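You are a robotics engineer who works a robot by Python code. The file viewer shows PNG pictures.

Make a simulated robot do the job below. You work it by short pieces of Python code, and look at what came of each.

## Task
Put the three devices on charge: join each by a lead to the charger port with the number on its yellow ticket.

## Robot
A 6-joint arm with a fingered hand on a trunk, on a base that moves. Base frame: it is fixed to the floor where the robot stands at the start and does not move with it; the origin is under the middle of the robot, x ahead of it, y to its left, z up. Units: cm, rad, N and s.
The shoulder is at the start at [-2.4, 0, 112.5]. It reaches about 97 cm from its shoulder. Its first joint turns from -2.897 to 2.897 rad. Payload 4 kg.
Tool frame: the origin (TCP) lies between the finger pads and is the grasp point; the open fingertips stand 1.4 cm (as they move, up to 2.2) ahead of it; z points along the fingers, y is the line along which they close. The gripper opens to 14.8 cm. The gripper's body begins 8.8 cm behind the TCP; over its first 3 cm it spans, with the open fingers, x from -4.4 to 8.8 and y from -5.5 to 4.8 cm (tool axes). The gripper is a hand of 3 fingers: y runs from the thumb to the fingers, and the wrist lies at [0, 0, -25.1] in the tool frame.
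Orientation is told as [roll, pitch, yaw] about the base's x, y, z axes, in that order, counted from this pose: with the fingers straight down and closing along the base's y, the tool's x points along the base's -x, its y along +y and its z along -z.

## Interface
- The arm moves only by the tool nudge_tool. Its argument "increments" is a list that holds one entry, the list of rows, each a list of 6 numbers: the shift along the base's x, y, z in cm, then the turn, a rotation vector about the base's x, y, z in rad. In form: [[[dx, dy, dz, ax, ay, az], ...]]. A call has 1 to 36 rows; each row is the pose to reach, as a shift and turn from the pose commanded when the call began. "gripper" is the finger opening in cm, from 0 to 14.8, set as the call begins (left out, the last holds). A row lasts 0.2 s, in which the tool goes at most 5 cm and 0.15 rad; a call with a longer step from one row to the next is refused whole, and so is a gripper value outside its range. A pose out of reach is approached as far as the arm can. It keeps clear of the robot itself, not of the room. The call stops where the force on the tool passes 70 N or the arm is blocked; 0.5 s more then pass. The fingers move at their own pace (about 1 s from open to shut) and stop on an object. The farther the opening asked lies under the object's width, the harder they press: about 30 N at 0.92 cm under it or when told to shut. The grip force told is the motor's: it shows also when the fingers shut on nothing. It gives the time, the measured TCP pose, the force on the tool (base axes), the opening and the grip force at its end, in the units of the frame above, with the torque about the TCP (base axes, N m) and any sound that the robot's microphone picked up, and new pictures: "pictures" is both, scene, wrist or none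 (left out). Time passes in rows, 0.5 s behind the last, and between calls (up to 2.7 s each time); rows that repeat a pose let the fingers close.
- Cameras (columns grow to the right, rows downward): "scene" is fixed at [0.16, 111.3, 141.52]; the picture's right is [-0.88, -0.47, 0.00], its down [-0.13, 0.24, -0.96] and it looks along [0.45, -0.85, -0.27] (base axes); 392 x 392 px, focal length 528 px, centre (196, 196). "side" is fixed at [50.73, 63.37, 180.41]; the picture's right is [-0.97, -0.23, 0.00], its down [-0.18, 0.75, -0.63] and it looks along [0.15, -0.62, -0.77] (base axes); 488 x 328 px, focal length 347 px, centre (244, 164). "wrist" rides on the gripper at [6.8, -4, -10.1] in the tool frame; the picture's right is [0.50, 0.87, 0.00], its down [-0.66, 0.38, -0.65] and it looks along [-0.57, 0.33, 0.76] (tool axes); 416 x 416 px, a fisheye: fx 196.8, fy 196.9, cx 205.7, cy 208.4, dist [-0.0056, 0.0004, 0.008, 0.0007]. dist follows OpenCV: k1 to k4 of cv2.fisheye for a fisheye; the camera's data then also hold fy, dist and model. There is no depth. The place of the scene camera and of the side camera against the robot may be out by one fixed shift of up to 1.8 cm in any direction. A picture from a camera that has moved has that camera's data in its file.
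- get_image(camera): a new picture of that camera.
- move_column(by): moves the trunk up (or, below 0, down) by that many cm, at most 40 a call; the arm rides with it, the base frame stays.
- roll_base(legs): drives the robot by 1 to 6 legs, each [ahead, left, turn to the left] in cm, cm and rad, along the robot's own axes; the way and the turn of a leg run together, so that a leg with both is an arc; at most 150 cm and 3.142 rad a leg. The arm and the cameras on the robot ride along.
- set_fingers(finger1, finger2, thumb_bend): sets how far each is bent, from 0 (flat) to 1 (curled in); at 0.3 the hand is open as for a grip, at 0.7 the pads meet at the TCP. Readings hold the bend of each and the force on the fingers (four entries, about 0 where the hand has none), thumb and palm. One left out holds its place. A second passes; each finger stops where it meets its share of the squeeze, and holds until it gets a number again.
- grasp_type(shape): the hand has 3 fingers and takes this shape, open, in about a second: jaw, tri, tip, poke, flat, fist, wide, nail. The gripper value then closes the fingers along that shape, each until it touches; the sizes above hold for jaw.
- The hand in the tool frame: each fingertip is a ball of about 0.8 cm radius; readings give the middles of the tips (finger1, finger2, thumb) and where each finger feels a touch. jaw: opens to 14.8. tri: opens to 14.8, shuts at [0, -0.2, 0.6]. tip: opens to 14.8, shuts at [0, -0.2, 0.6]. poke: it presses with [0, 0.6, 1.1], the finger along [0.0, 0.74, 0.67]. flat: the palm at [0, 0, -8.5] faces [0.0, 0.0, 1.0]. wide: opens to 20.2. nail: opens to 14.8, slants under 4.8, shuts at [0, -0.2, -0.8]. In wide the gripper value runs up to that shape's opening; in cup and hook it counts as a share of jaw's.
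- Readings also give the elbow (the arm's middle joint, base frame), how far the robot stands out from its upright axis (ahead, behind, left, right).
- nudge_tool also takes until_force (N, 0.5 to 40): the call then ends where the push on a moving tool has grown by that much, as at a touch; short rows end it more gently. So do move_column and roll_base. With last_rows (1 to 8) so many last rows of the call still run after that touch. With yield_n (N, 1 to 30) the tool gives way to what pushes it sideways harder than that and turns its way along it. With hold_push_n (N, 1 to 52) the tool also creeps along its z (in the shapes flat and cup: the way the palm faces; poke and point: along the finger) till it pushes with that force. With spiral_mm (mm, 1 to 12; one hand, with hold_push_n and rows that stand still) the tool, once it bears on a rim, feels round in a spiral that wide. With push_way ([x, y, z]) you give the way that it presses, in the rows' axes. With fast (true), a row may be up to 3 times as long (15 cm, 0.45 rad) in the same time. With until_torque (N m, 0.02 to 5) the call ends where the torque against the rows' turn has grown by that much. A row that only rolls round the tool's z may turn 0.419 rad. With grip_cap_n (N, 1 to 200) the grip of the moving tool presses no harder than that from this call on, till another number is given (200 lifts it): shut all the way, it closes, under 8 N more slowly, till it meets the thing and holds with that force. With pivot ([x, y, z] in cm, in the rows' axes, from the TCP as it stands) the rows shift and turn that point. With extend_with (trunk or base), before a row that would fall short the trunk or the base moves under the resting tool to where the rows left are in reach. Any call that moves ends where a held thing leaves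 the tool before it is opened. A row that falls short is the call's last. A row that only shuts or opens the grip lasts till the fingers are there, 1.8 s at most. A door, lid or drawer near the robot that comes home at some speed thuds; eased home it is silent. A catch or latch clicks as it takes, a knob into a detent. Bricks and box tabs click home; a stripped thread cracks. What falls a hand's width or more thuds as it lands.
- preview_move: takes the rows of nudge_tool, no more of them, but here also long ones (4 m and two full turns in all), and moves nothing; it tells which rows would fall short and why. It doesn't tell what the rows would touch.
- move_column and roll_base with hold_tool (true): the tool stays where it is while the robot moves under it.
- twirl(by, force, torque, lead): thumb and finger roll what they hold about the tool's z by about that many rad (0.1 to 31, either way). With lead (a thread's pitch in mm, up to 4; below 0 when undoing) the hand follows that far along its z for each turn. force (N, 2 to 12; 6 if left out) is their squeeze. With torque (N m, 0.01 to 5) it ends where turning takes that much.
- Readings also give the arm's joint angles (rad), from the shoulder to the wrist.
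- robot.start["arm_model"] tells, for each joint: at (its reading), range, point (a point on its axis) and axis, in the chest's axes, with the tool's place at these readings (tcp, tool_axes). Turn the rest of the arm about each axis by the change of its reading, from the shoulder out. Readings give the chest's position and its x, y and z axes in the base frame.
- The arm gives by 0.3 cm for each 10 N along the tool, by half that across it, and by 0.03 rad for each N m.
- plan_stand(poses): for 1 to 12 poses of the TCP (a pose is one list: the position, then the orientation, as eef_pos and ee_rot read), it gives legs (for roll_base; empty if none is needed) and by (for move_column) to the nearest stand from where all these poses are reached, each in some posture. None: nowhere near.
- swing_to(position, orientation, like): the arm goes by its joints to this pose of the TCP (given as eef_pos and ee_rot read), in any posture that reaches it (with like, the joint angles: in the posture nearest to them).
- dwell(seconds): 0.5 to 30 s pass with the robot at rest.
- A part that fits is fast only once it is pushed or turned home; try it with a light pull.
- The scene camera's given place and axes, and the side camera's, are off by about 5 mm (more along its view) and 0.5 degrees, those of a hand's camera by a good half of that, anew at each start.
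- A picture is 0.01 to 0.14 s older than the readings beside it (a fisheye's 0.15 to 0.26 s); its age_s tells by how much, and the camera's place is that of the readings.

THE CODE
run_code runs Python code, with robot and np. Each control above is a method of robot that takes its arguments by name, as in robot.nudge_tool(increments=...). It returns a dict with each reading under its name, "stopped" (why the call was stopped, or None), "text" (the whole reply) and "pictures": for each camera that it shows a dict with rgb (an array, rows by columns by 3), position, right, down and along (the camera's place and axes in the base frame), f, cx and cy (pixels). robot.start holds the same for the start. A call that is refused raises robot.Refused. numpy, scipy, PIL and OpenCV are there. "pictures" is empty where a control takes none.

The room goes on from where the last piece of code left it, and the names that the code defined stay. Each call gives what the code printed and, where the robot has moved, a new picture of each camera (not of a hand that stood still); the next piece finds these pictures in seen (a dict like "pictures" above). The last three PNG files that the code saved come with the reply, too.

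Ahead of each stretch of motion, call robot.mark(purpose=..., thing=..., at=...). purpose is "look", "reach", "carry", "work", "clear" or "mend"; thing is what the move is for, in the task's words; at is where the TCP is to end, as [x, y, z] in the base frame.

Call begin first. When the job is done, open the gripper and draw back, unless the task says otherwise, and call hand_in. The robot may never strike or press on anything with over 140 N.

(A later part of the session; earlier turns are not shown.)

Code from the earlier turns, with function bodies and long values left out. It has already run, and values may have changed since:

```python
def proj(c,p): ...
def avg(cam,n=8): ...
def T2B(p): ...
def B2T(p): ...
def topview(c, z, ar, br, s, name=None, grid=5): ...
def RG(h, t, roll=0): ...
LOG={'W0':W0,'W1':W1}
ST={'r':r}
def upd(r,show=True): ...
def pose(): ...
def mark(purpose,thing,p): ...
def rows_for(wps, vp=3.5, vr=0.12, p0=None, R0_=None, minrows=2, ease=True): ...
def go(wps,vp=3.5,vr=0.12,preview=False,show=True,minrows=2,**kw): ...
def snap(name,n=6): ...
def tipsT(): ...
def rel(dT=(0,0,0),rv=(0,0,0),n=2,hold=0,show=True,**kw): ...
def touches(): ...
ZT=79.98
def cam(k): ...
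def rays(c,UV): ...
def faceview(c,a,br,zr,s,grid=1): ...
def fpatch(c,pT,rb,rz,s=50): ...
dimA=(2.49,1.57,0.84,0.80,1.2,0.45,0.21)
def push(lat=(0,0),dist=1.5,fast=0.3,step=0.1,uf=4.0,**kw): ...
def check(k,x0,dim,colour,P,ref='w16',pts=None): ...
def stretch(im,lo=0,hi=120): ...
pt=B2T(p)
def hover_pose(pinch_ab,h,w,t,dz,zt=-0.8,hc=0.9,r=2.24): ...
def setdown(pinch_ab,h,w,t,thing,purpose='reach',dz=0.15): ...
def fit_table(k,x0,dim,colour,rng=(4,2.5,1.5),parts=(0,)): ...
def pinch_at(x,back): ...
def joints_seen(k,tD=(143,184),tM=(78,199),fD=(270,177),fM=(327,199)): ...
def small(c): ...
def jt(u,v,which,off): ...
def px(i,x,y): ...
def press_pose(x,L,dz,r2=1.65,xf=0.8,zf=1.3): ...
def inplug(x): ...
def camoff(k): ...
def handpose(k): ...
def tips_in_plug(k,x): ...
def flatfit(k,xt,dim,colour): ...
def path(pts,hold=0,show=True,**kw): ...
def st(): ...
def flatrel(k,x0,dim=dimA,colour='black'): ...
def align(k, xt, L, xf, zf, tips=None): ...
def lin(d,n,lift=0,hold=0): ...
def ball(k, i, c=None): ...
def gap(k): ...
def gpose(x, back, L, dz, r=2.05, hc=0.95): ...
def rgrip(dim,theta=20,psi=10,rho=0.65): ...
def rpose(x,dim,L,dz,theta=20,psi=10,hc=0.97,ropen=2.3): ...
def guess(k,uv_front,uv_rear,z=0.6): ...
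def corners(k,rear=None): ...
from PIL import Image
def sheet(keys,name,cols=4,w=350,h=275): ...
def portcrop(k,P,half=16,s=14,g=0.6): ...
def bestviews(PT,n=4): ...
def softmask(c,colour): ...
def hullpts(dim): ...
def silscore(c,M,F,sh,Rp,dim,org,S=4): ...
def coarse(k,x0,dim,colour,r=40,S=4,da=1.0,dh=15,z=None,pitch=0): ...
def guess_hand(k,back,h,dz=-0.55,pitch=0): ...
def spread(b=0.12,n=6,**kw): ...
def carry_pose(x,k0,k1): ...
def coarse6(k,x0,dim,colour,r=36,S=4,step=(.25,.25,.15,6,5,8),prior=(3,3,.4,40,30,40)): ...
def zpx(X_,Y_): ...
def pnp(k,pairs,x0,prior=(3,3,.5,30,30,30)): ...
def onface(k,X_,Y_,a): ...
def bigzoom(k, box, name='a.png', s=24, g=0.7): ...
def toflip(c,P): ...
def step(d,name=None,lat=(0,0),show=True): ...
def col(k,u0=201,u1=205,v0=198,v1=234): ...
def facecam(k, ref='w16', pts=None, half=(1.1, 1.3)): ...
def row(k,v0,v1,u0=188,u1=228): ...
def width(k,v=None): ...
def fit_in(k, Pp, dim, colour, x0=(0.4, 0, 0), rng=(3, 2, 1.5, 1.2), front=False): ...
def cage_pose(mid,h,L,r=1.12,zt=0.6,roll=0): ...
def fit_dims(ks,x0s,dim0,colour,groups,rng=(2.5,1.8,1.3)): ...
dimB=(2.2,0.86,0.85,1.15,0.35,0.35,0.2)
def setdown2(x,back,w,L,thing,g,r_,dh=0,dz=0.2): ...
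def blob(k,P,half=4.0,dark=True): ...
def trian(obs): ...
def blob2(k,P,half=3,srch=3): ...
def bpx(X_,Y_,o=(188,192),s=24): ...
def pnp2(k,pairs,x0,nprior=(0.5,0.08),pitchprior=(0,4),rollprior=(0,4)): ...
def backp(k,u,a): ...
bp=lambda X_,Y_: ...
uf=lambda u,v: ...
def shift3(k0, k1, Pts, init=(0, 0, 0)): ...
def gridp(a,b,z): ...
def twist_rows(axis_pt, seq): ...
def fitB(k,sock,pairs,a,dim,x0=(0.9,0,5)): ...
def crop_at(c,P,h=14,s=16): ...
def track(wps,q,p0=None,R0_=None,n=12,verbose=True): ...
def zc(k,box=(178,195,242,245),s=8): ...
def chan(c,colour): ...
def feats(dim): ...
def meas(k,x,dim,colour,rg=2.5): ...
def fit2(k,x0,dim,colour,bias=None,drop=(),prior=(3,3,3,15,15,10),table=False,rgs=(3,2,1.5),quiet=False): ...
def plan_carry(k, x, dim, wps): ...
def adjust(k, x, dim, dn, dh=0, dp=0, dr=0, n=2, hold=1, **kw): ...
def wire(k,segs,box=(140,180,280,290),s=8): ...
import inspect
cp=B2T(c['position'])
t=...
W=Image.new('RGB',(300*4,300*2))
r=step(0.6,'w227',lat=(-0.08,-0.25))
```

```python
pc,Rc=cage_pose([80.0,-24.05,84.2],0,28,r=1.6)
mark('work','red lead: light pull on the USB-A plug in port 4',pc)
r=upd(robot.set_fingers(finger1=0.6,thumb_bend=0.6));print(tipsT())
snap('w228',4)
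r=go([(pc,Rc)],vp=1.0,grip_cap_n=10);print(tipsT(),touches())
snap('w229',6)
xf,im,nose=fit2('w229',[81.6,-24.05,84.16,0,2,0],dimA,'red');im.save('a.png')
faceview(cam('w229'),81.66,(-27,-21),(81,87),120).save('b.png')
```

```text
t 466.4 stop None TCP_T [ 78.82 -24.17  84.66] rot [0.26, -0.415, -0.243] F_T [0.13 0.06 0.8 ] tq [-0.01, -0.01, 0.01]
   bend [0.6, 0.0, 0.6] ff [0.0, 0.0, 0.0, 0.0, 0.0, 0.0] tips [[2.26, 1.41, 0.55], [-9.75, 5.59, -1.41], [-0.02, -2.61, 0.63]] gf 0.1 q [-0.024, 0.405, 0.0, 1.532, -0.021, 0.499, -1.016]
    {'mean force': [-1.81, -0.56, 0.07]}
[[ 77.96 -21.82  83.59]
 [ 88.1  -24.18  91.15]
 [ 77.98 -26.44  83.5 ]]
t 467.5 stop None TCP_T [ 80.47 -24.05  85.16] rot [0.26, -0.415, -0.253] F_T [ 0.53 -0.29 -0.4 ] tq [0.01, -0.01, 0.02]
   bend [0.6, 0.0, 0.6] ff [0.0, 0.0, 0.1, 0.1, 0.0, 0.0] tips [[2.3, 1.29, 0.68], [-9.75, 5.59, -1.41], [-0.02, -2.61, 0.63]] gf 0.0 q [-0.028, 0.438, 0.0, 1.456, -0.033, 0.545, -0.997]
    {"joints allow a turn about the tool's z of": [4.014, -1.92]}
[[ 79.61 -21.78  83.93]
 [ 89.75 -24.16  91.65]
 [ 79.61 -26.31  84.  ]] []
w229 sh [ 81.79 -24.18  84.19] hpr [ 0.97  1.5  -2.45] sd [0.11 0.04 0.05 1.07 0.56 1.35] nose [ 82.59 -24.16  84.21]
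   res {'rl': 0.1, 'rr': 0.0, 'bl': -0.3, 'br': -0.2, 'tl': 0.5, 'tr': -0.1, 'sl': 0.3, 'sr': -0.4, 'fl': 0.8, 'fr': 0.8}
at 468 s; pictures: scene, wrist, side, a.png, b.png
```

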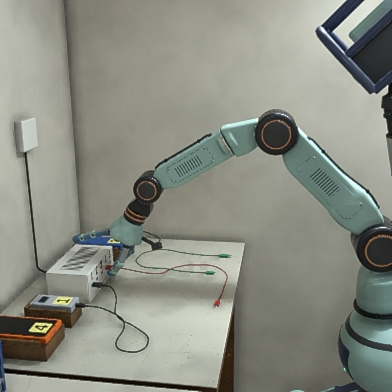

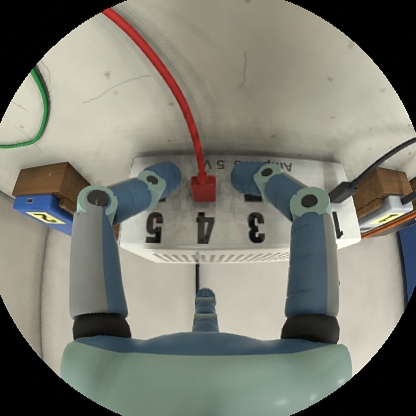

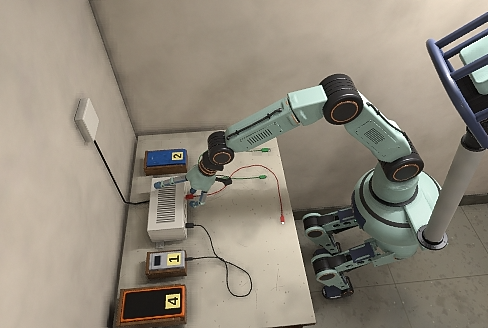

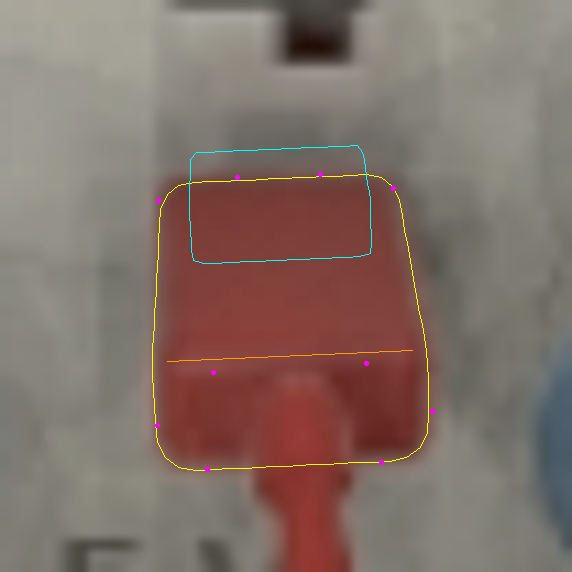

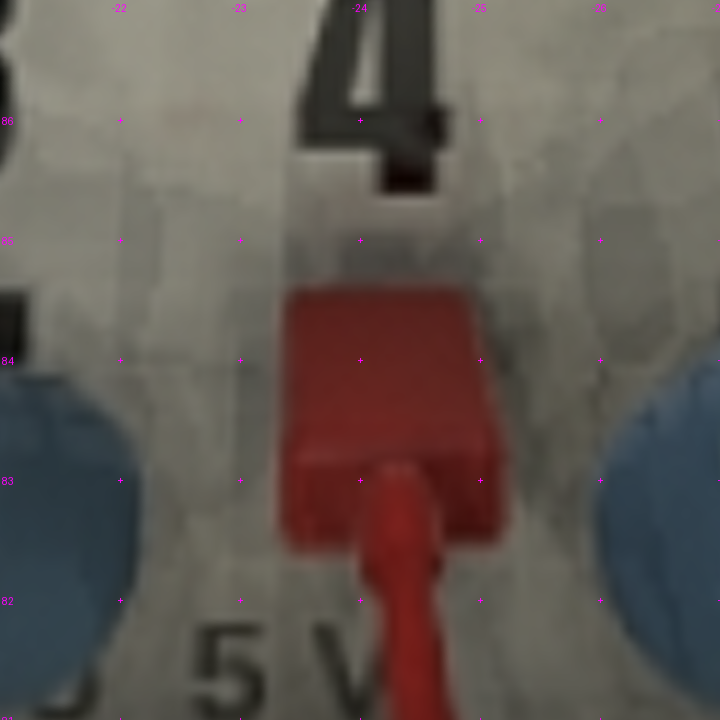

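```python
r=upd(robot.set_fingers(finger1=0.67,thumb_bend=0.67));print(tipsT(),touches())
r=rel((-0.22,0,0),n=2,hold=2);print(tipsT(),touches(),[l for l in r['text'].split('\n') if 'hear' in l])
snap('w230',4)
faceview(cam('w230'),81.66,(-27,-21),(81,87),120).save('b.png')
```

```text
t 468.8 stop None TCP_T [ 80.24 -24.14  85.07] rot [0.259, -0.415, -0.253] F_T [-1.23 -2.33 -0.7 ] tq [-0.03, 0.02, 0.02]
   bend [0.64, 0.0, 0.67] ff [3.4, 0.0, 0.0, 0.1, 6.4, 0.1] tips [[1.52, 0.97, 0.73], [-9.75, 5.59, -1.41], [0.01, -1.38, 0.65]] gf 5.0 q [-0.026, 0.438, 0.0, 1.459, -0.031, 0.543, -0.998]
    {'mean force': [0.04, -0.72, 0.03], 'touch': [[1.25, 0.46, 0.6], None, [0.31, -0.92, 0.62]]}
[[ 79.86 -22.54  84.04]
 [ 89.53 -24.25  91.56]
 [ 79.92 -25.33  84.17]] [[79.78, -23.12, 84.14], None, [79.88, -24.78, 84.18]]
t 469.8 stop None TCP_T [ 80.2  -24.12  85.09] rot [0.26, -0.415, -0.253] F_T [ 0.51 -2.5  -0.9 ] tq [-0.05, -0.01, -0.03]
   bend [0.64, 0.0, 0.67] ff [5.2, 0.0, 0.0, 0.0, 8.4, 0.0] tips [[1.45, 0.87, 0.74], [-9.75, 5.59, -1.41], [0.01, -1.38, 0.65]] gf 7.0 q [-0.026, 0.435, 0.0, 1.463, -0.033, 0.539, -0.997]
    {'mean force': [0.99, -3.53, 0.05], 'touch': [[1.12, 0.45, 0.64], None, [0.28, -0.92, 0.57]], "joints allow a turn about the tool's z of": [4.014, -1.92]}
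[[ 79.83 -22.63  84.06]
 [ 89.48 -24.22  91.58]
 [ 79.88 -25.3   84.19]] [[79.85, -23.16, 84.18], None, [79.84, -24.77, 84.26]] []
at 470 s; pictures: scene, wrist, side, b.png
```

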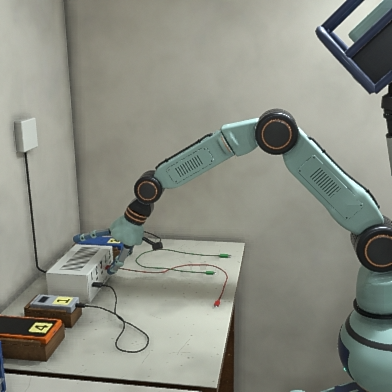

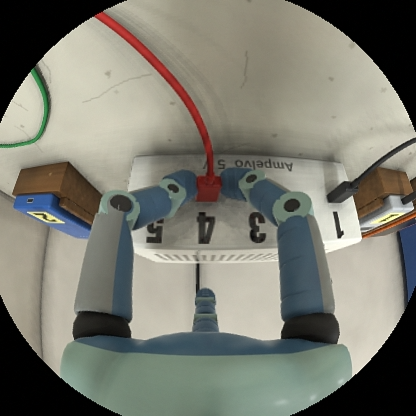

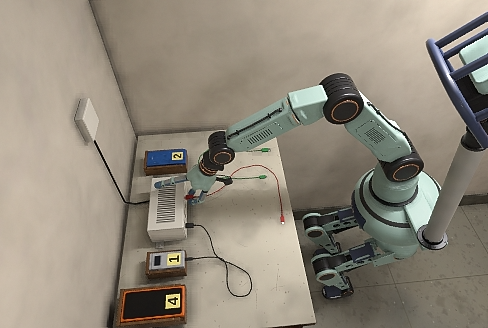

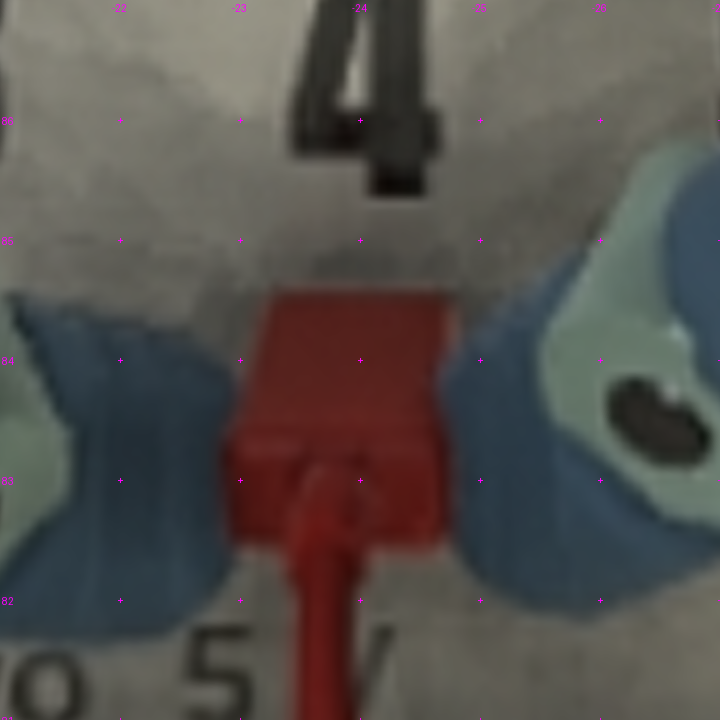

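```python
r=rel((-0.2,-0.18,0),n=2,hold=2);print(tipsT(),touches(),[l for l in r['text'].split('\n') if 'hear' in l])
snap('w231',4)
faceview(cam('w231'),81.66,(-27,-21),(81,87),120).save('b.png')
```

```text
t 470.6 stop None TCP_T [ 80.2  -24.19  85.22] rot [0.261, -0.419, -0.255] F_T [ 4.15 -2.07 -0.5 ] tq [0.01, -0.02, -0.03]
   bend [0.64, 0.0, 0.67] ff [5.8, 0.0, 0.0, 0.1, 7.5, 0.0] tips [[1.4, 1.03, 0.7], [-9.75, 5.59, -1.41], [0.01, -1.25, 0.64]] gf 6.7 q [-0.024, 0.429, 0.0, 1.473, -0.03, 0.531, -1.0]
    {'mean force': [4.32, -0.41, -0.37], 'touch': [[1.13, 0.56, 0.7], None, [0.34, -0.81, 0.61]], "joints allow a turn about the tool's z of": [4.014, -1.92]}
[[ 79.92 -22.6   84.28]
 [ 89.45 -24.3   91.75]
 [ 79.93 -25.27  84.36]] [[79.92, -23.14, 84.27], None, [79.86, -24.72, 84.35]] []
at 471 s; pictures: scene, wrist, side, b.png
```

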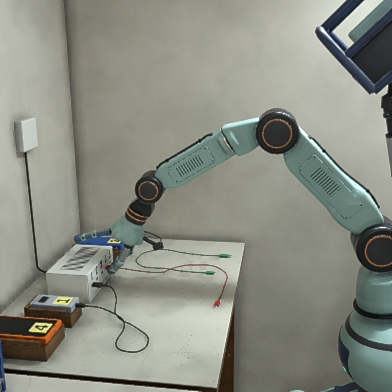

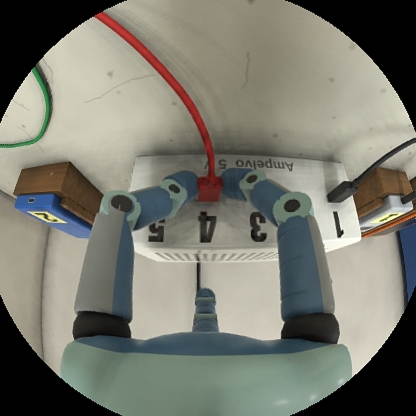

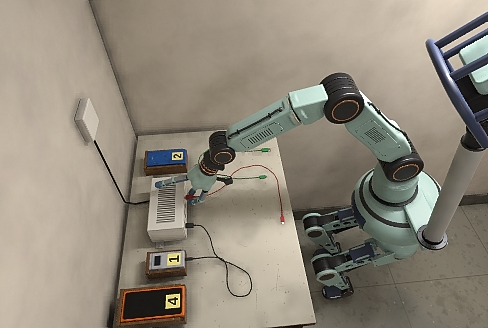

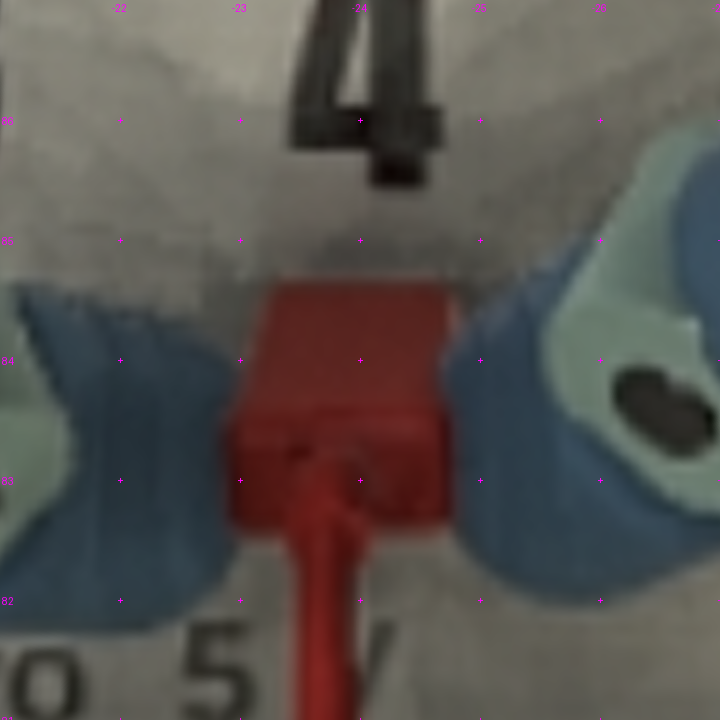

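```python
mark('clear','red lead: USB-A plug in port 4',T2B([77,-24.2,88]))
r=rel((0.3,0.0,0),n=1)
r=upd(robot.set_fingers(finger1=0.57,thumb_bend=0.57));print(tipsT())
snap('w232',4)
faceview(cam('w232'),81.66,(-27,-21),(81,87),80).save('b.png')
```

```text
t 471.3 stop None TCP_T [ 80.29 -24.15  85.24] rot [0.26, -0.415, -0.253] F_T [-0.23 -0.66 -0.1 ] tq [-0.03, -0.01, 0.03]
   bend [0.64, 0.0, 0.67] ff [6.2, 0.0, 0.0, 0.0, 7.2, 0.0] tips [[1.47, 0.99, 0.79], [-9.75, 5.59, -1.41], [0.01, -1.25, 0.64]] gf 6.9 q [-0.024, 0.435, 0.0, 1.461, -0.028, 0.541, -1.004]
    {'touch': [[1.2, 0.44, 0.74], None, [0.25, -0.76, 0.6]], "joints allow a turn about the tool's z of": [4.014, -1.92]}
t 472.5 stop None TCP_T [ 80.26 -24.25  85.32] rot [0.26, -0.415, -0.253] F_T [ 0.41 -0.35 -0.2 ] tq [0.01, -0.01, -0.01]
   bend [0.59, 0.0, 0.57] ff [0.1, 0.1, 0.0, 0.0, 0.0, 0.1] tips [[2.38, 1.44, 0.57], [-9.75, 5.59, -1.41], [-0.08, -3.3, 0.58]] gf 0.0 q [-0.024, 0.435, 0.0, 1.461, -0.028, 0.541, -1.004]
    {'mean force': [-0.22, -0.12, 0.06]}
[[ 79.35 -21.81  84.2 ]
 [ 89.54 -24.36  91.81]
 [ 79.11 -27.14  84.06]]
at 472 s; pictures: scene, wrist, side, b.png
```

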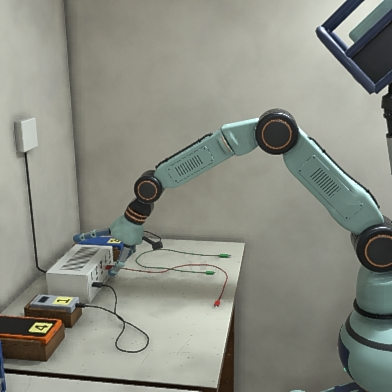

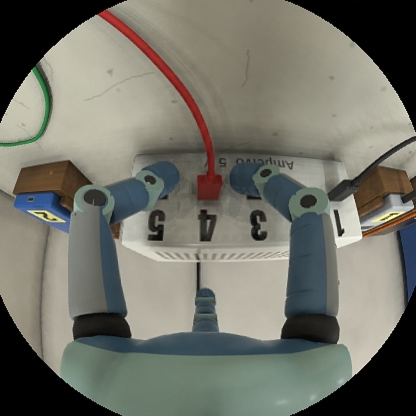

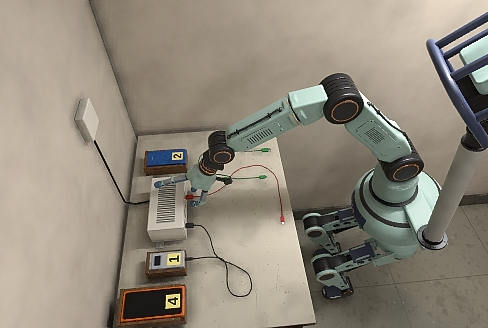

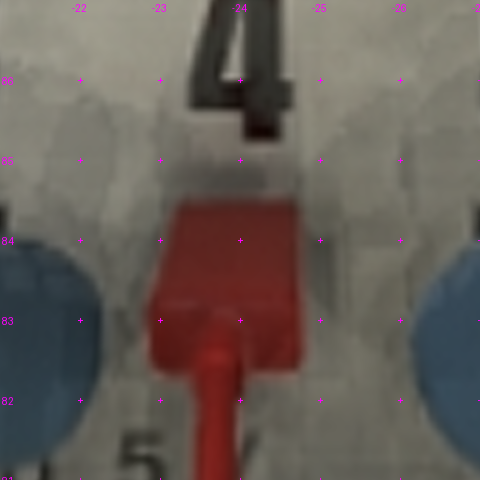

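```python
LOG['s232']=avg('side',10);LOG['sc232']=avg('scene',10)
a=topview(LOG['s232'],ZT+.4,(44,92),(-60,16),13);b=topview(LOG['sc232'],ZT+.4,(44,92),(-60,16),13)
a.save('a.png');b.save('b.png')
```

```text
at 472 s; pictures: a.png, b.png
```

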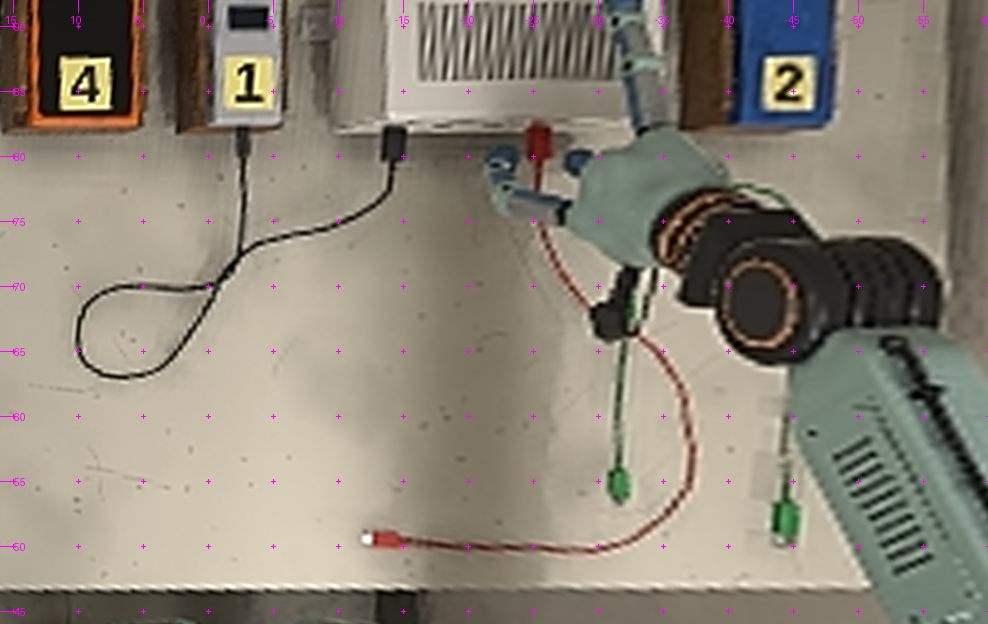

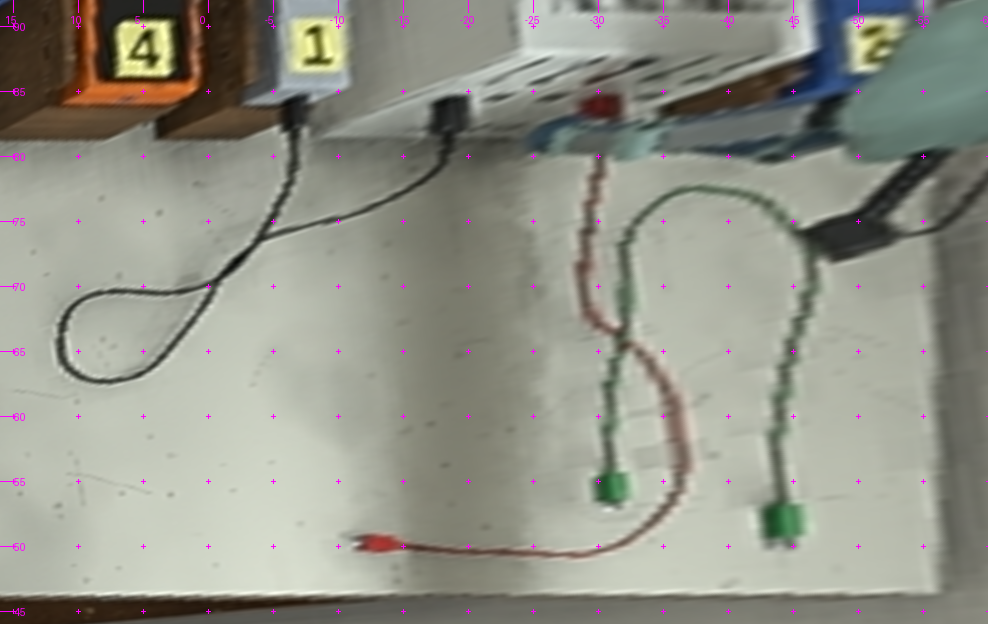

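```python
ph,Rh=hover_pose((54.85,-32.5),-181,1.2,27,2.2,r=2.05)
w1=[(T2B([78.2,-24.4,88.5]),RG(-2,27)),(T2B([75,-25,91]),RG(-15,26))]
w2=[(T2B([68,-28,91.5]),RG(-70,22)),(T2B([60,-31,89.5]),RG(-135,24)),(ph+np.array([0,0,1.5]),RG(-175,27)),(ph,Rh)]
go(w1+w2,vp=3.5,vr=0.14,preview=True) if len(rows_for(w1+w2,3.5,0.14))<=36 else print(len(rows_for(w1+w2,3.5,0.14)))
```

```text
26 would fall short: row 26 (row 26: joint 6 at its end (1 is at the shoulder); short by 0.4 cm and 2.286 rad; another posture of the arm reaches the last pose; with extend_with the robot looks for a place from which the rows are in reach)
fingertips at the last pose, as now bent (base frame): [[63.1, -15.1, 81.6], [52.5, -16.0, 89.1], [61.7, -10.0, 81.4]]
at 472 s; pictures: scene, wrist, side
```

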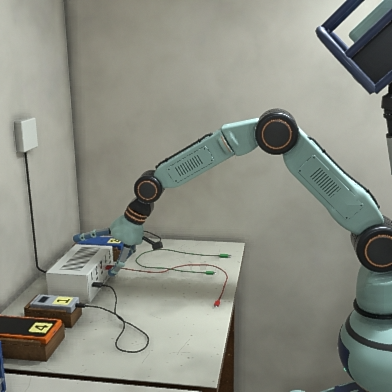

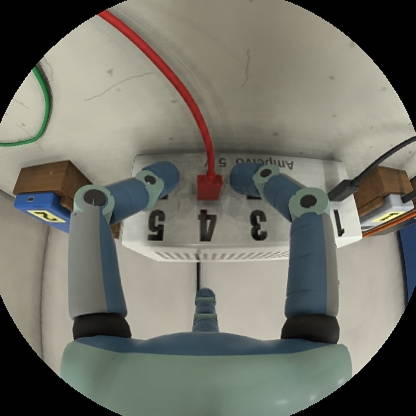

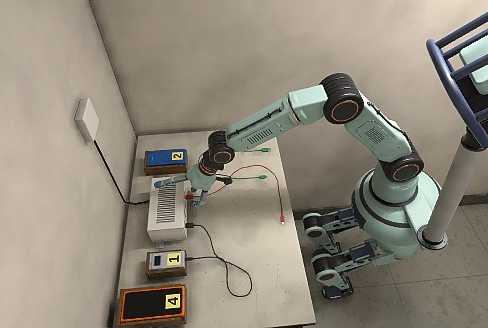

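```python
q=np.array(ST['r']['joint angles']);out=track(w1+w2,q)
print([ (j['range']) for j in robot.start['arm_model']['joints']] if 'joints' in robot.start['arm_model'] else robot.start['arm_model'])
```

```text
[ 78.2 -24.4  88.5] [-0.03  0.35  1.5  -0.06  0.6  -0.95] err 0.00 min|q5| 0.55 max step 0.01
[ 75. -25.  91.] [-0.07  0.26  1.57 -0.25  0.68 -0.56] err 0.00 min|q5| 0.60 max step 0.03
[ 68.  -28.   91.5] [-0.13  0.27  1.52 -0.46  1.09  0.5 ] err 0.00 min|q5| 0.70 max step 0.11
[ 60.  -31.   89.5] [-0.03  0.34  1.46 -0.29  1.43  1.43] err 0.00 min|q5| 1.13 max step 0.09
[ 53.8 -32.5  84.3] [ 0.12  0.37  1.61 -0.07  1.41  1.91] err 0.00 min|q5| 1.41 max step 0.04
[ 53.8 -32.5  82.8] [ 0.14  0.39  1.61 -0.03  1.39  1.97] err 0.00 min|q5| 1.39 max step 0.01
{'at': [0.82205, 0.00244, 0.0, 1.35839, 0.09791, 1.6893, -2.37679], 'range': [[-2.86234, 2.86234], [-1.46608, 2.05949], [0.0, 0.0], [0.03491, 2.56563], [-2.86234, 2.86234], [-2.00713, 2.00713], [-3.00197, 3.00197]], 'point': [[3.0, 0.0, -16.75], [3.0, 0.0, 0.0], [3.02, -0.02, 11.23], [5.65, -2.85, 37.43], [12.47, -10.2, 43.45], [28.12, -27.03, 48.35], [29.05, -27.03, 41.42]], 'axis': [[0.0, 0.0, -1.0], [0.7325, 0.6807, 0.0], [0.0, 0.0, 0.0], [0.7325, 0.6807, 0.0], [0.6658, -0.7164, 0.2085], [0.7152, 0.6924, 0.0955], [0.1326, -0.0001, -0.9912]], 'slides': [False, False, False, False, False, False, False], 'tcp': [31.44, -27.04, 23.51], 'tool_axes': [[-0.9912, 0.0, -0.1326], [0.0, 1.0, -0.0001], [0.1326, -0.0001, -0.9912]]}
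at 472 s; pictures: none, as the robot has not moved
```

```python
mark('reach','green lead: small plug',ph)
r=go(w1,vp=3.0,vr=0.14,grip_cap_n=30)
if not r['stopped']:
    r=go(w2,vp=3.5,vr=0.14,gripper=2.55);print(r['shape'],tipsT());st()
    snap('w233',8);c=cam('w233')
    topview(c,ZT+.8,(50,60),(-37,-28),80,grid=1).save('a.png')
```

```text
t 474.0 stop None TCP_T [ 74.96 -25.03  90.76] rot [0.239, -0.393, -0.496] F_T [ 0.32 -0.    0.4 ] tq [-0.02, 0.0, 0.01]
   bend [0.56, 0.0, 0.56] ff [0.1, 0.0, 0.1, 0.1, 0.0, 0.0] tips [[2.89, 1.66, 0.48], [-9.75, 5.59, -1.41], [0.05, -3.47, 0.62]] gf 0.1 q [-0.07, 0.267, 0.0, 1.569, -0.255, 0.665, -0.564]
    {"joints allow a turn about the tool's z of": [3.491, -2.443]}
t 479.0 stop None TCP_T [ 53.92 -32.51  82.97] rot [0.253, -0.409, 2.879] F_T [-0.29 -0.53  0.2 ] tq [-0.02, 0.01, -0.01]
   bend [0.68, 0.69, 0.57] ff [0.0, 0.1, 0.1, 0.1, 0.0, 0.0] tips [[1.74, 0.99, -0.79], [-1.75, 0.99, -0.81], [-0.04, -2.11, -0.78]] gf 0.0 q [0.141, 0.398, 0.0, 1.599, -0.031, 1.4, 1.974]
    {"joints allow a turn about the tool's z of": [1.047, -4.887]}
nail [[ 55.15 -34.26  83.21]
 [ 52.51 -32.47  84.61]
 [ 55.22 -30.69  83.19]]
   dist 3.57 r [2.   2.01 2.11]
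at 479 s; pictures: scene, wrist, side, a.png
```

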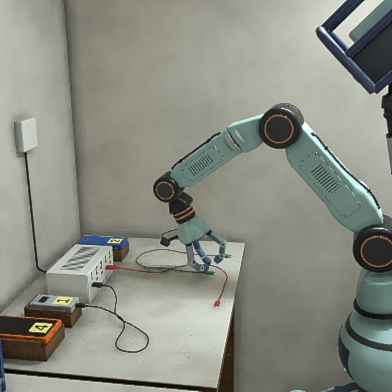

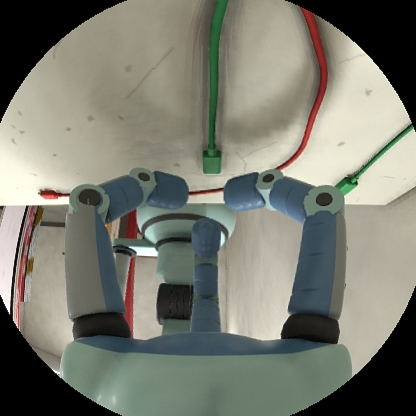

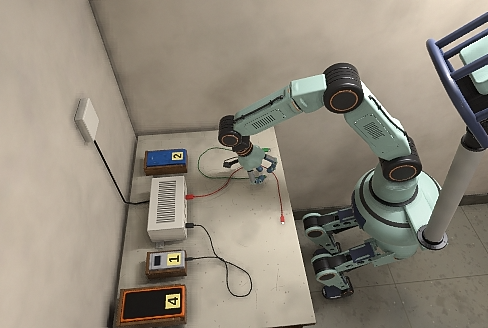

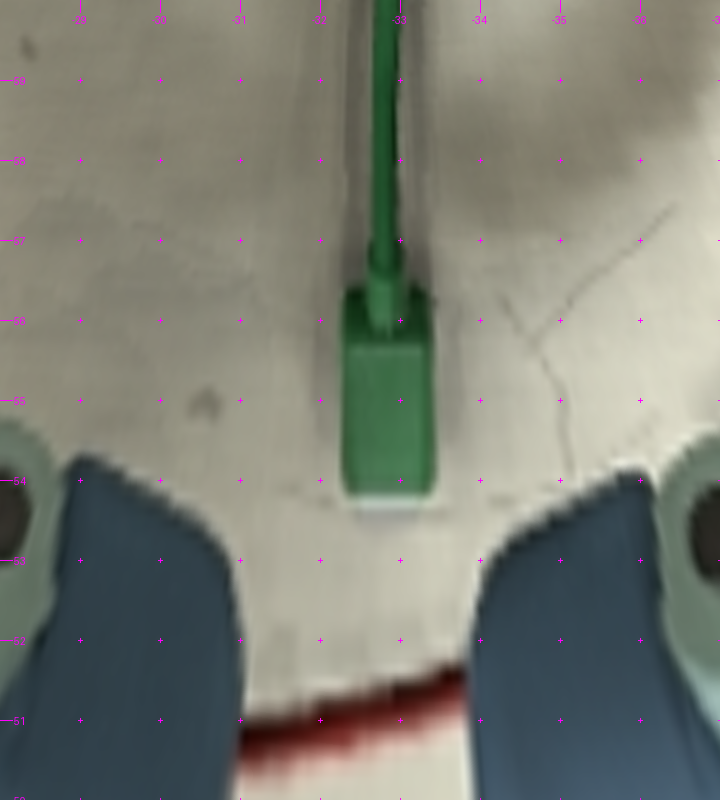

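```python
print(B2T(c['position']),dimA,dimB)
u=proj(c,T2B([54.7,-32.85,80.4]));print(u)
Image.fromarray(c['rgb'][int(u[1])-22:int(u[1])+22,int(u[0])-22:int(u[0])+22]).resize((880,880),Image.BICUBIC).save('a.png')
```

```text
[ 65.47 -32.6   87.92] (2.49, 1.57, 0.84, 0.8, 1.2, 0.45, 0.21) (2.2, 0.86, 0.85, 1.15, 0.35, 0.35, 0.2)
[211.44 161.52]
at 479 s; pictures: a.png
```

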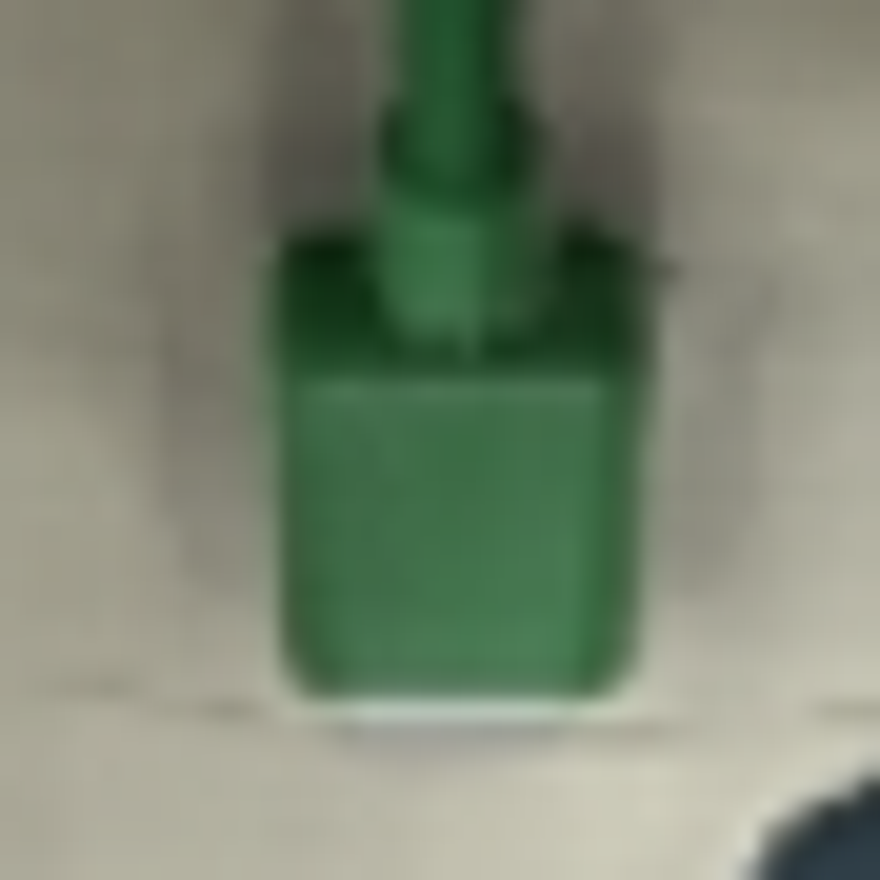

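```python
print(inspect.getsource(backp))
o=np.array([int(u[0])-22,int(u[1])-22])-.5
P=lambda x,y:o+np.array([x,y])/20
pb=B2T(backp(c,P(460,236),ZT));print('rear bottom',pb)
cp=B2T(c['position']);pt=B2T(backp(c,P(460,378),ZT));t=(pb[0]-cp[0])/(pt[0]-cp[0]);H=cp[2]+t*(pt[2]-cp[2])-ZT;print('H',H)
print('front top',B2T(backp(c,P(460,698),ZT+H)),'tongue tip',B2T(backp(c,P(460,745),ZT+H/2+.125)))
print('sides',B2T(backp(c,P(272,330),ZT+H/2)),B2T(backp(c,P(655,330),ZT+H/2)), 'tongue',B2T(backp(c,P(335,725),ZT+H/2+.1)),B2T(backp(c,P(590,725),ZT+H/2+.1)))
dimC=(2.0,1.2,0.62,0.7,0.83,0.25,0.18)
d,X_,W=fit_dims(['w233'],[[53.5,-32.87,-181]],dimC,'green',[0]);W.resize((900,900)).save('a.png')
```

```text
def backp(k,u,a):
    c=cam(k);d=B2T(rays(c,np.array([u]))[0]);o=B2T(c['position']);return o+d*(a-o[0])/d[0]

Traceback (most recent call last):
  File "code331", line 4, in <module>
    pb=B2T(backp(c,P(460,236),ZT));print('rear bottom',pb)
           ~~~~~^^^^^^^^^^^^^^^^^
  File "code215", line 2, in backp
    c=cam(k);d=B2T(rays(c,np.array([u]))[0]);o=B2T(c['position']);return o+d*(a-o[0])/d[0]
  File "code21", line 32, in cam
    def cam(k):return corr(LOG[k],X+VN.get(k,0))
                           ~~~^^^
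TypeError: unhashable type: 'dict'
at 479 s; pictures: none, as the robot has not moved
```

```python
def onz(c,u,z):
    d=B2T(rays(c,np.array([u],float))[0]);o=B2T(c['position']);return o+d*(z-o[2])/d[2]
pb=onz(c,P(460,236),ZT);print('rear bottom',pb)
cp=B2T(c['position']);pt=onz(c,P(460,378),ZT);t=(pb[0]-cp[0])/(pt[0]-cp[0]);H=cp[2]+t*(pt[2]-cp[2])-ZT;print('H',H)
print('front top',onz(c,P(460,698),ZT+H),'tongue tip',onz(c,P(460,745),ZT+H/2+.125))
print('sides',onz(c,P(272,330),ZT+H/2),onz(c,P(655,330),ZT+H/2), 'tongue',onz(c,P(335,725),ZT+H/2+.1),onz(c,P(590,725),ZT+H/2+.1))
dimC=(2.0,1.2,0.62,0.7,0.83,0.25,0.18)
d,X_,W=fit_dims(['w233'],[[53.5,-32.87,-181]],dimC,'green',[0]);W.resize((900,900)).save('a.png')
```

```text
rear bottom [ 55.37 -32.85  79.98]
H 0.5728674592818663
front top [ 53.44 -32.87  80.55] tongue tip [ 52.84 -32.88  80.39]
sides [ 55.25 -32.25  80.27] [ 55.25 -33.47  80.27] tongue [ 52.94 -32.42  80.37] [ 52.94 -33.36  80.37]
[2.13 1.22 0.62 0.7  0.83 0.25 0.18] [[  53.39  -32.86 -179.84]] [62] 0.31261656762166135
at 479 s; pictures: a.png
```

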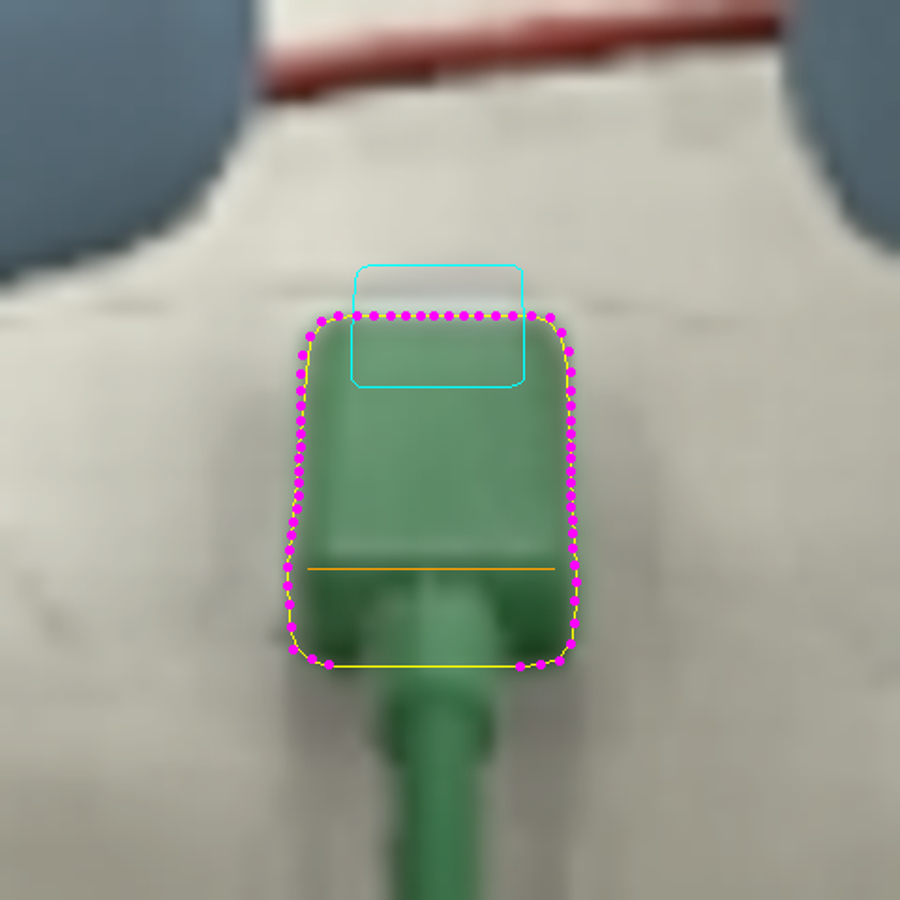

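```python
dimC=(2.08,1.21,0.63,0.65,0.84,0.25,0.18)
xg,im=fit_table('w233',X_[0],dimC,'green')
ph,Rh=hover_pose(pinch_at(xg,1.25),xg[2],1.21,27,0.3,r=2.05)
p0,R0h=handpose('w233');print(B2T(p0),B2T(pose()[0]),B2T(ph))
mark('reach','green lead: small plug',ph)
rows=rows_for([(ph,Rh)],1.2,0.05,p0=p0,R0_=R0h);r=upd(robot.nudge_tool(increments=[rows]));print(tipsT())
snap('w234',6)
xg2,im=fit_table('w234',xg,dimC,'green');im.save('a.png')
print(tips_in_plug('w234',[xg2[0],xg2[1],ZT+.315,xg2[2],0,0]))
```

```text
w233 shoulder,heading [  53.41  -32.86 -179.87] rms 0.39 62
[ 53.8  -32.46  82.89] [ 53.92 -32.51  82.97] [ 53.58 -32.86  80.93]
t 480.1 stop None TCP_T [ 53.68 -32.8   80.99] rot [0.245, -0.404, 2.9] F_T [-0.26 -0.44  0.3 ] tq [0.01, -0.03, -0.01]
   bend [0.68, 0.69, 0.57] ff [0.0, 0.0, 0.1, 0.0, 0.0, 0.1] tips [[1.74, 0.99, -0.79], [-1.75, 0.99, -0.81], [-0.04, -2.11, -0.78]] gf 0.0 q [0.145, 0.419, 0.0, 1.627, -0.038, 1.344, 1.957]
    {"joints allow a turn about the tool's z of": [1.047, -4.887]}
[[ 54.93 -34.52  81.23]
 [ 52.25 -32.78  82.62]
 [ 54.94 -30.95  81.23]]
w234 shoulder,heading [  53.29  -33.08 -179.13] rms 0.94 61
[[-1.58  1.62  0.96]
 [ 1.08 -0.16  2.35]
 [-1.63 -1.95  0.95]]
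at 480 s; pictures: scene, wrist, side, a.png
```

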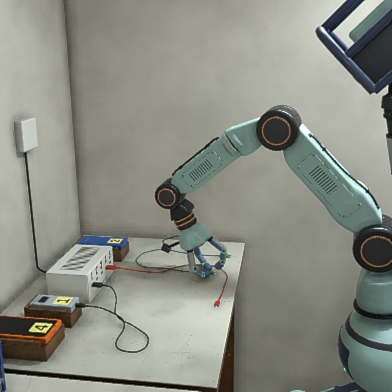

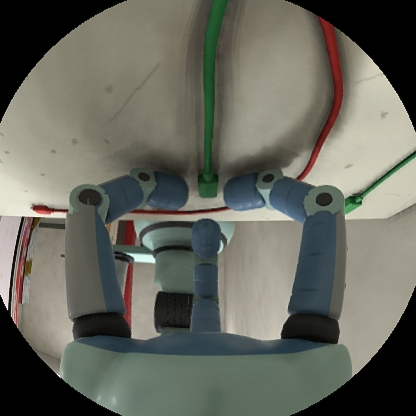

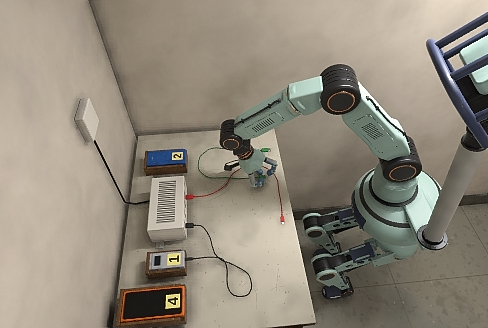

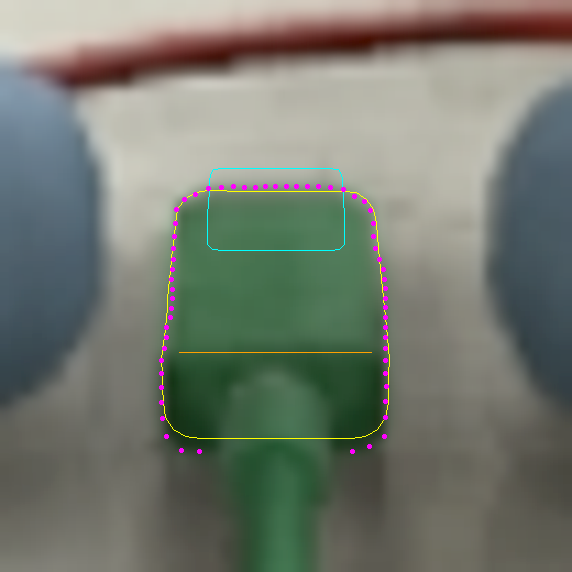

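```python
r=rel((-0.05,-0.14,0),n=2,hold=1,hold_push_n=3,push_way=[0,0,-1]);print(tipsT(),touches())
snap('w235',3)
if not r['stopped']:
    r=rel(n=8,gripper=0.7,grip_cap_n=5,hold_push_n=3,push_way=[0,0,-1]);print(tipsT(),touches());st()
    snap('w236',6);c=cam('w236')
    xg3,im=fit_table('w236',xg2,dimC,'green');im.save('a.png')
    print(tips_in_plug('w236',[xg3[0],xg3[1],ZT+.315,xg3[2],0,0]))
```

```text
t 481.0 stop None TCP_T [ 53.61 -33.05  80.8 ] rot [0.247, -0.404, 2.903] F_T [0.26 0.76 0.5 ] tq [0.02, -0.01, 0.04]
   bend [0.68, 0.69, 0.57] ff [0.1, 0.0, 0.0, 0.0, 0.0, 0.1] tips [[1.74, 0.99, -0.79], [-1.75, 0.99, -0.81], [-0.04, -2.11, -0.78]] gf 0.0 q [0.147, 0.422, 0.0, 1.632, -0.038, 1.335, 1.955]
    {"joints allow a turn about the tool's z of": [1.047, -4.887]}
[[ 54.87 -34.77  81.04]
 [ 52.18 -33.04  82.43]
 [ 54.87 -31.2   81.04]] []
t 484.0 stop None TCP_T [ 53.66 -32.94  80.46] rot [0.245, -0.401, 2.903] F_T [ 0.08 -0.98  3.  ] tq [0.02, -0.03, 0.0]
   bend [0.72, 0.75, 0.6] ff [5.8, 0.1, 0.1, 0.0, 5.9, 0.0] tips [[1.22, 0.92, -0.9], [-0.81, 0.55, -1.16], [-0.02, -1.36, -0.9]] gf 4.5 q [0.147, 0.426, 0.0, 1.632, -0.038, 1.33, 1.955]
    {'mean force': [-0.17, -0.19, 2.53], 'touch': [[1.01, 0.25, -0.25], None, [0.52, -1.0, -0.14]], "joints allow a turn about the tool's z of": [1.047, -4.887]}
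[[ 54.6  -34.34  80.99]
 [ 53.31 -33.01  81.94]
 [ 54.65 -31.75  80.97]] [[54.44, -33.66, 80.34], None, [54.57, -32.33, 80.16]]
   dist 2.60 r [1.53 0.98 1.36] n0 [-0.21 -0.67  0.65] n2 [0.54 0.36 0.76]
w236 shoulder,heading [  53.21  -33.11 -181.73] rms 0.84 30
[[-1.37  1.25  0.62]
 [-0.05 -0.05  1.56]
 [-1.35 -1.35  0.59]]
at 484 s; pictures: scene, wrist, side, a.png
```

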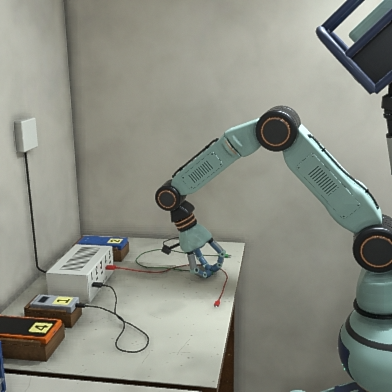

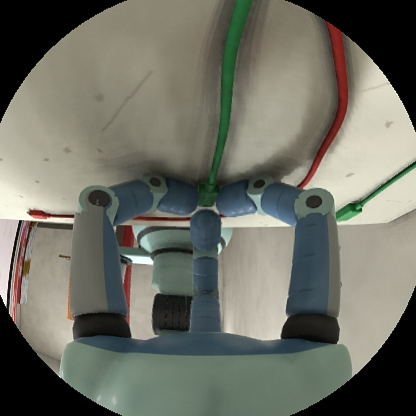

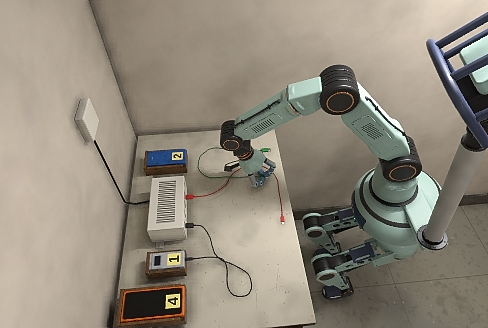

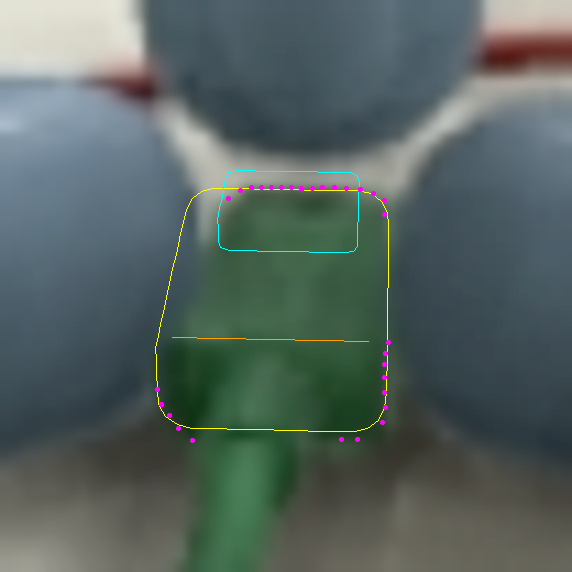

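```python
mark('carry','green lead: small plug',T2B([53.7,-33,83]))
r=path([[0,0,.4],[0,0,1.1],[0,0,1.9],[0,0,2.5]]);print(tipsT(),touches());st()
snap('w237',6);c=cam('w237')
x0=carry_pose([xg3[0],xg3[1],ZT+.315,xg3[2]-3,0,0],'w236','w237');print(x0)
xh,im,nose=fit2('w237',x0,dimC,'green',drop=('fl','fr'));im.save('a.png');print(tips_in_plug('w237',xh))
bigzoom_=lambda k,r=30,s=14:Image.fromarray(LOG[k]['rgb'][195-r:195+r,206-r:206+r]).resize((2*r*s,2*r*s),Image.BICUBIC).rotate(180)
bigzoom_('w237').save('b.png')
```

```text
t 485.3 stop None TCP_T [ 53.76 -32.95  82.69] rot [0.245, -0.401, 2.903] F_T [-0.32 -0.31  0.2 ] tq [0.01, 0.04, 0.02]
   bend [0.72, 0.75, 0.6] ff [5.0, 0.0, 0.0, 0.1, 5.0, 0.1] tips [[1.16, 0.83, -0.93], [-0.81, 0.55, -1.16], [-0.03, -1.52, -0.8]] gf 5.2 q [0.148, 0.391, 0.0, 1.616, -0.038, 1.381, 1.951]
    {'touch': [[0.97, 0.22, -0.23], None, [0.4, -1.03, -0.2]], "joints allow a turn about the tool's z of": [1.047, -4.887]}
[[ 54.71 -34.25  83.25]
 [ 53.41 -33.03  84.17]
 [ 54.77 -31.62  83.08]] [[54.52, -33.62, 82.57], None, [54.62, -32.26, 82.48]]
   dist 2.64 r [1.43 0.98 1.52] n0 [-0.19 -0.61  0.7 ] n2 [0.43 0.49 0.6 ]
[ 53.25 -32.99  82.67 175.27   0.11  -0.07]
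w237 sh [ 55.31 -31.76  83.49] hpr [146.22  -1.63 -12.49] sd [0.39 0.11 0.18 3.45 1.39 1.67] nose [ 54.77 -31.4   83.47]
   res {'rl': -0.1, 'rr': -0.1, 'bl': 0.5, 'br': -0.3, 'tl': -8.1, 'tr': 1.5, 'sl': -2.7, 'sr': 2.4}
[[-0.74  2.39  0.33]
 [ 0.99  1.89  1.21]
 [ 0.67  0.24 -0.28]]
at 485 s; pictures: scene, wrist, side, a.png, b.png
```

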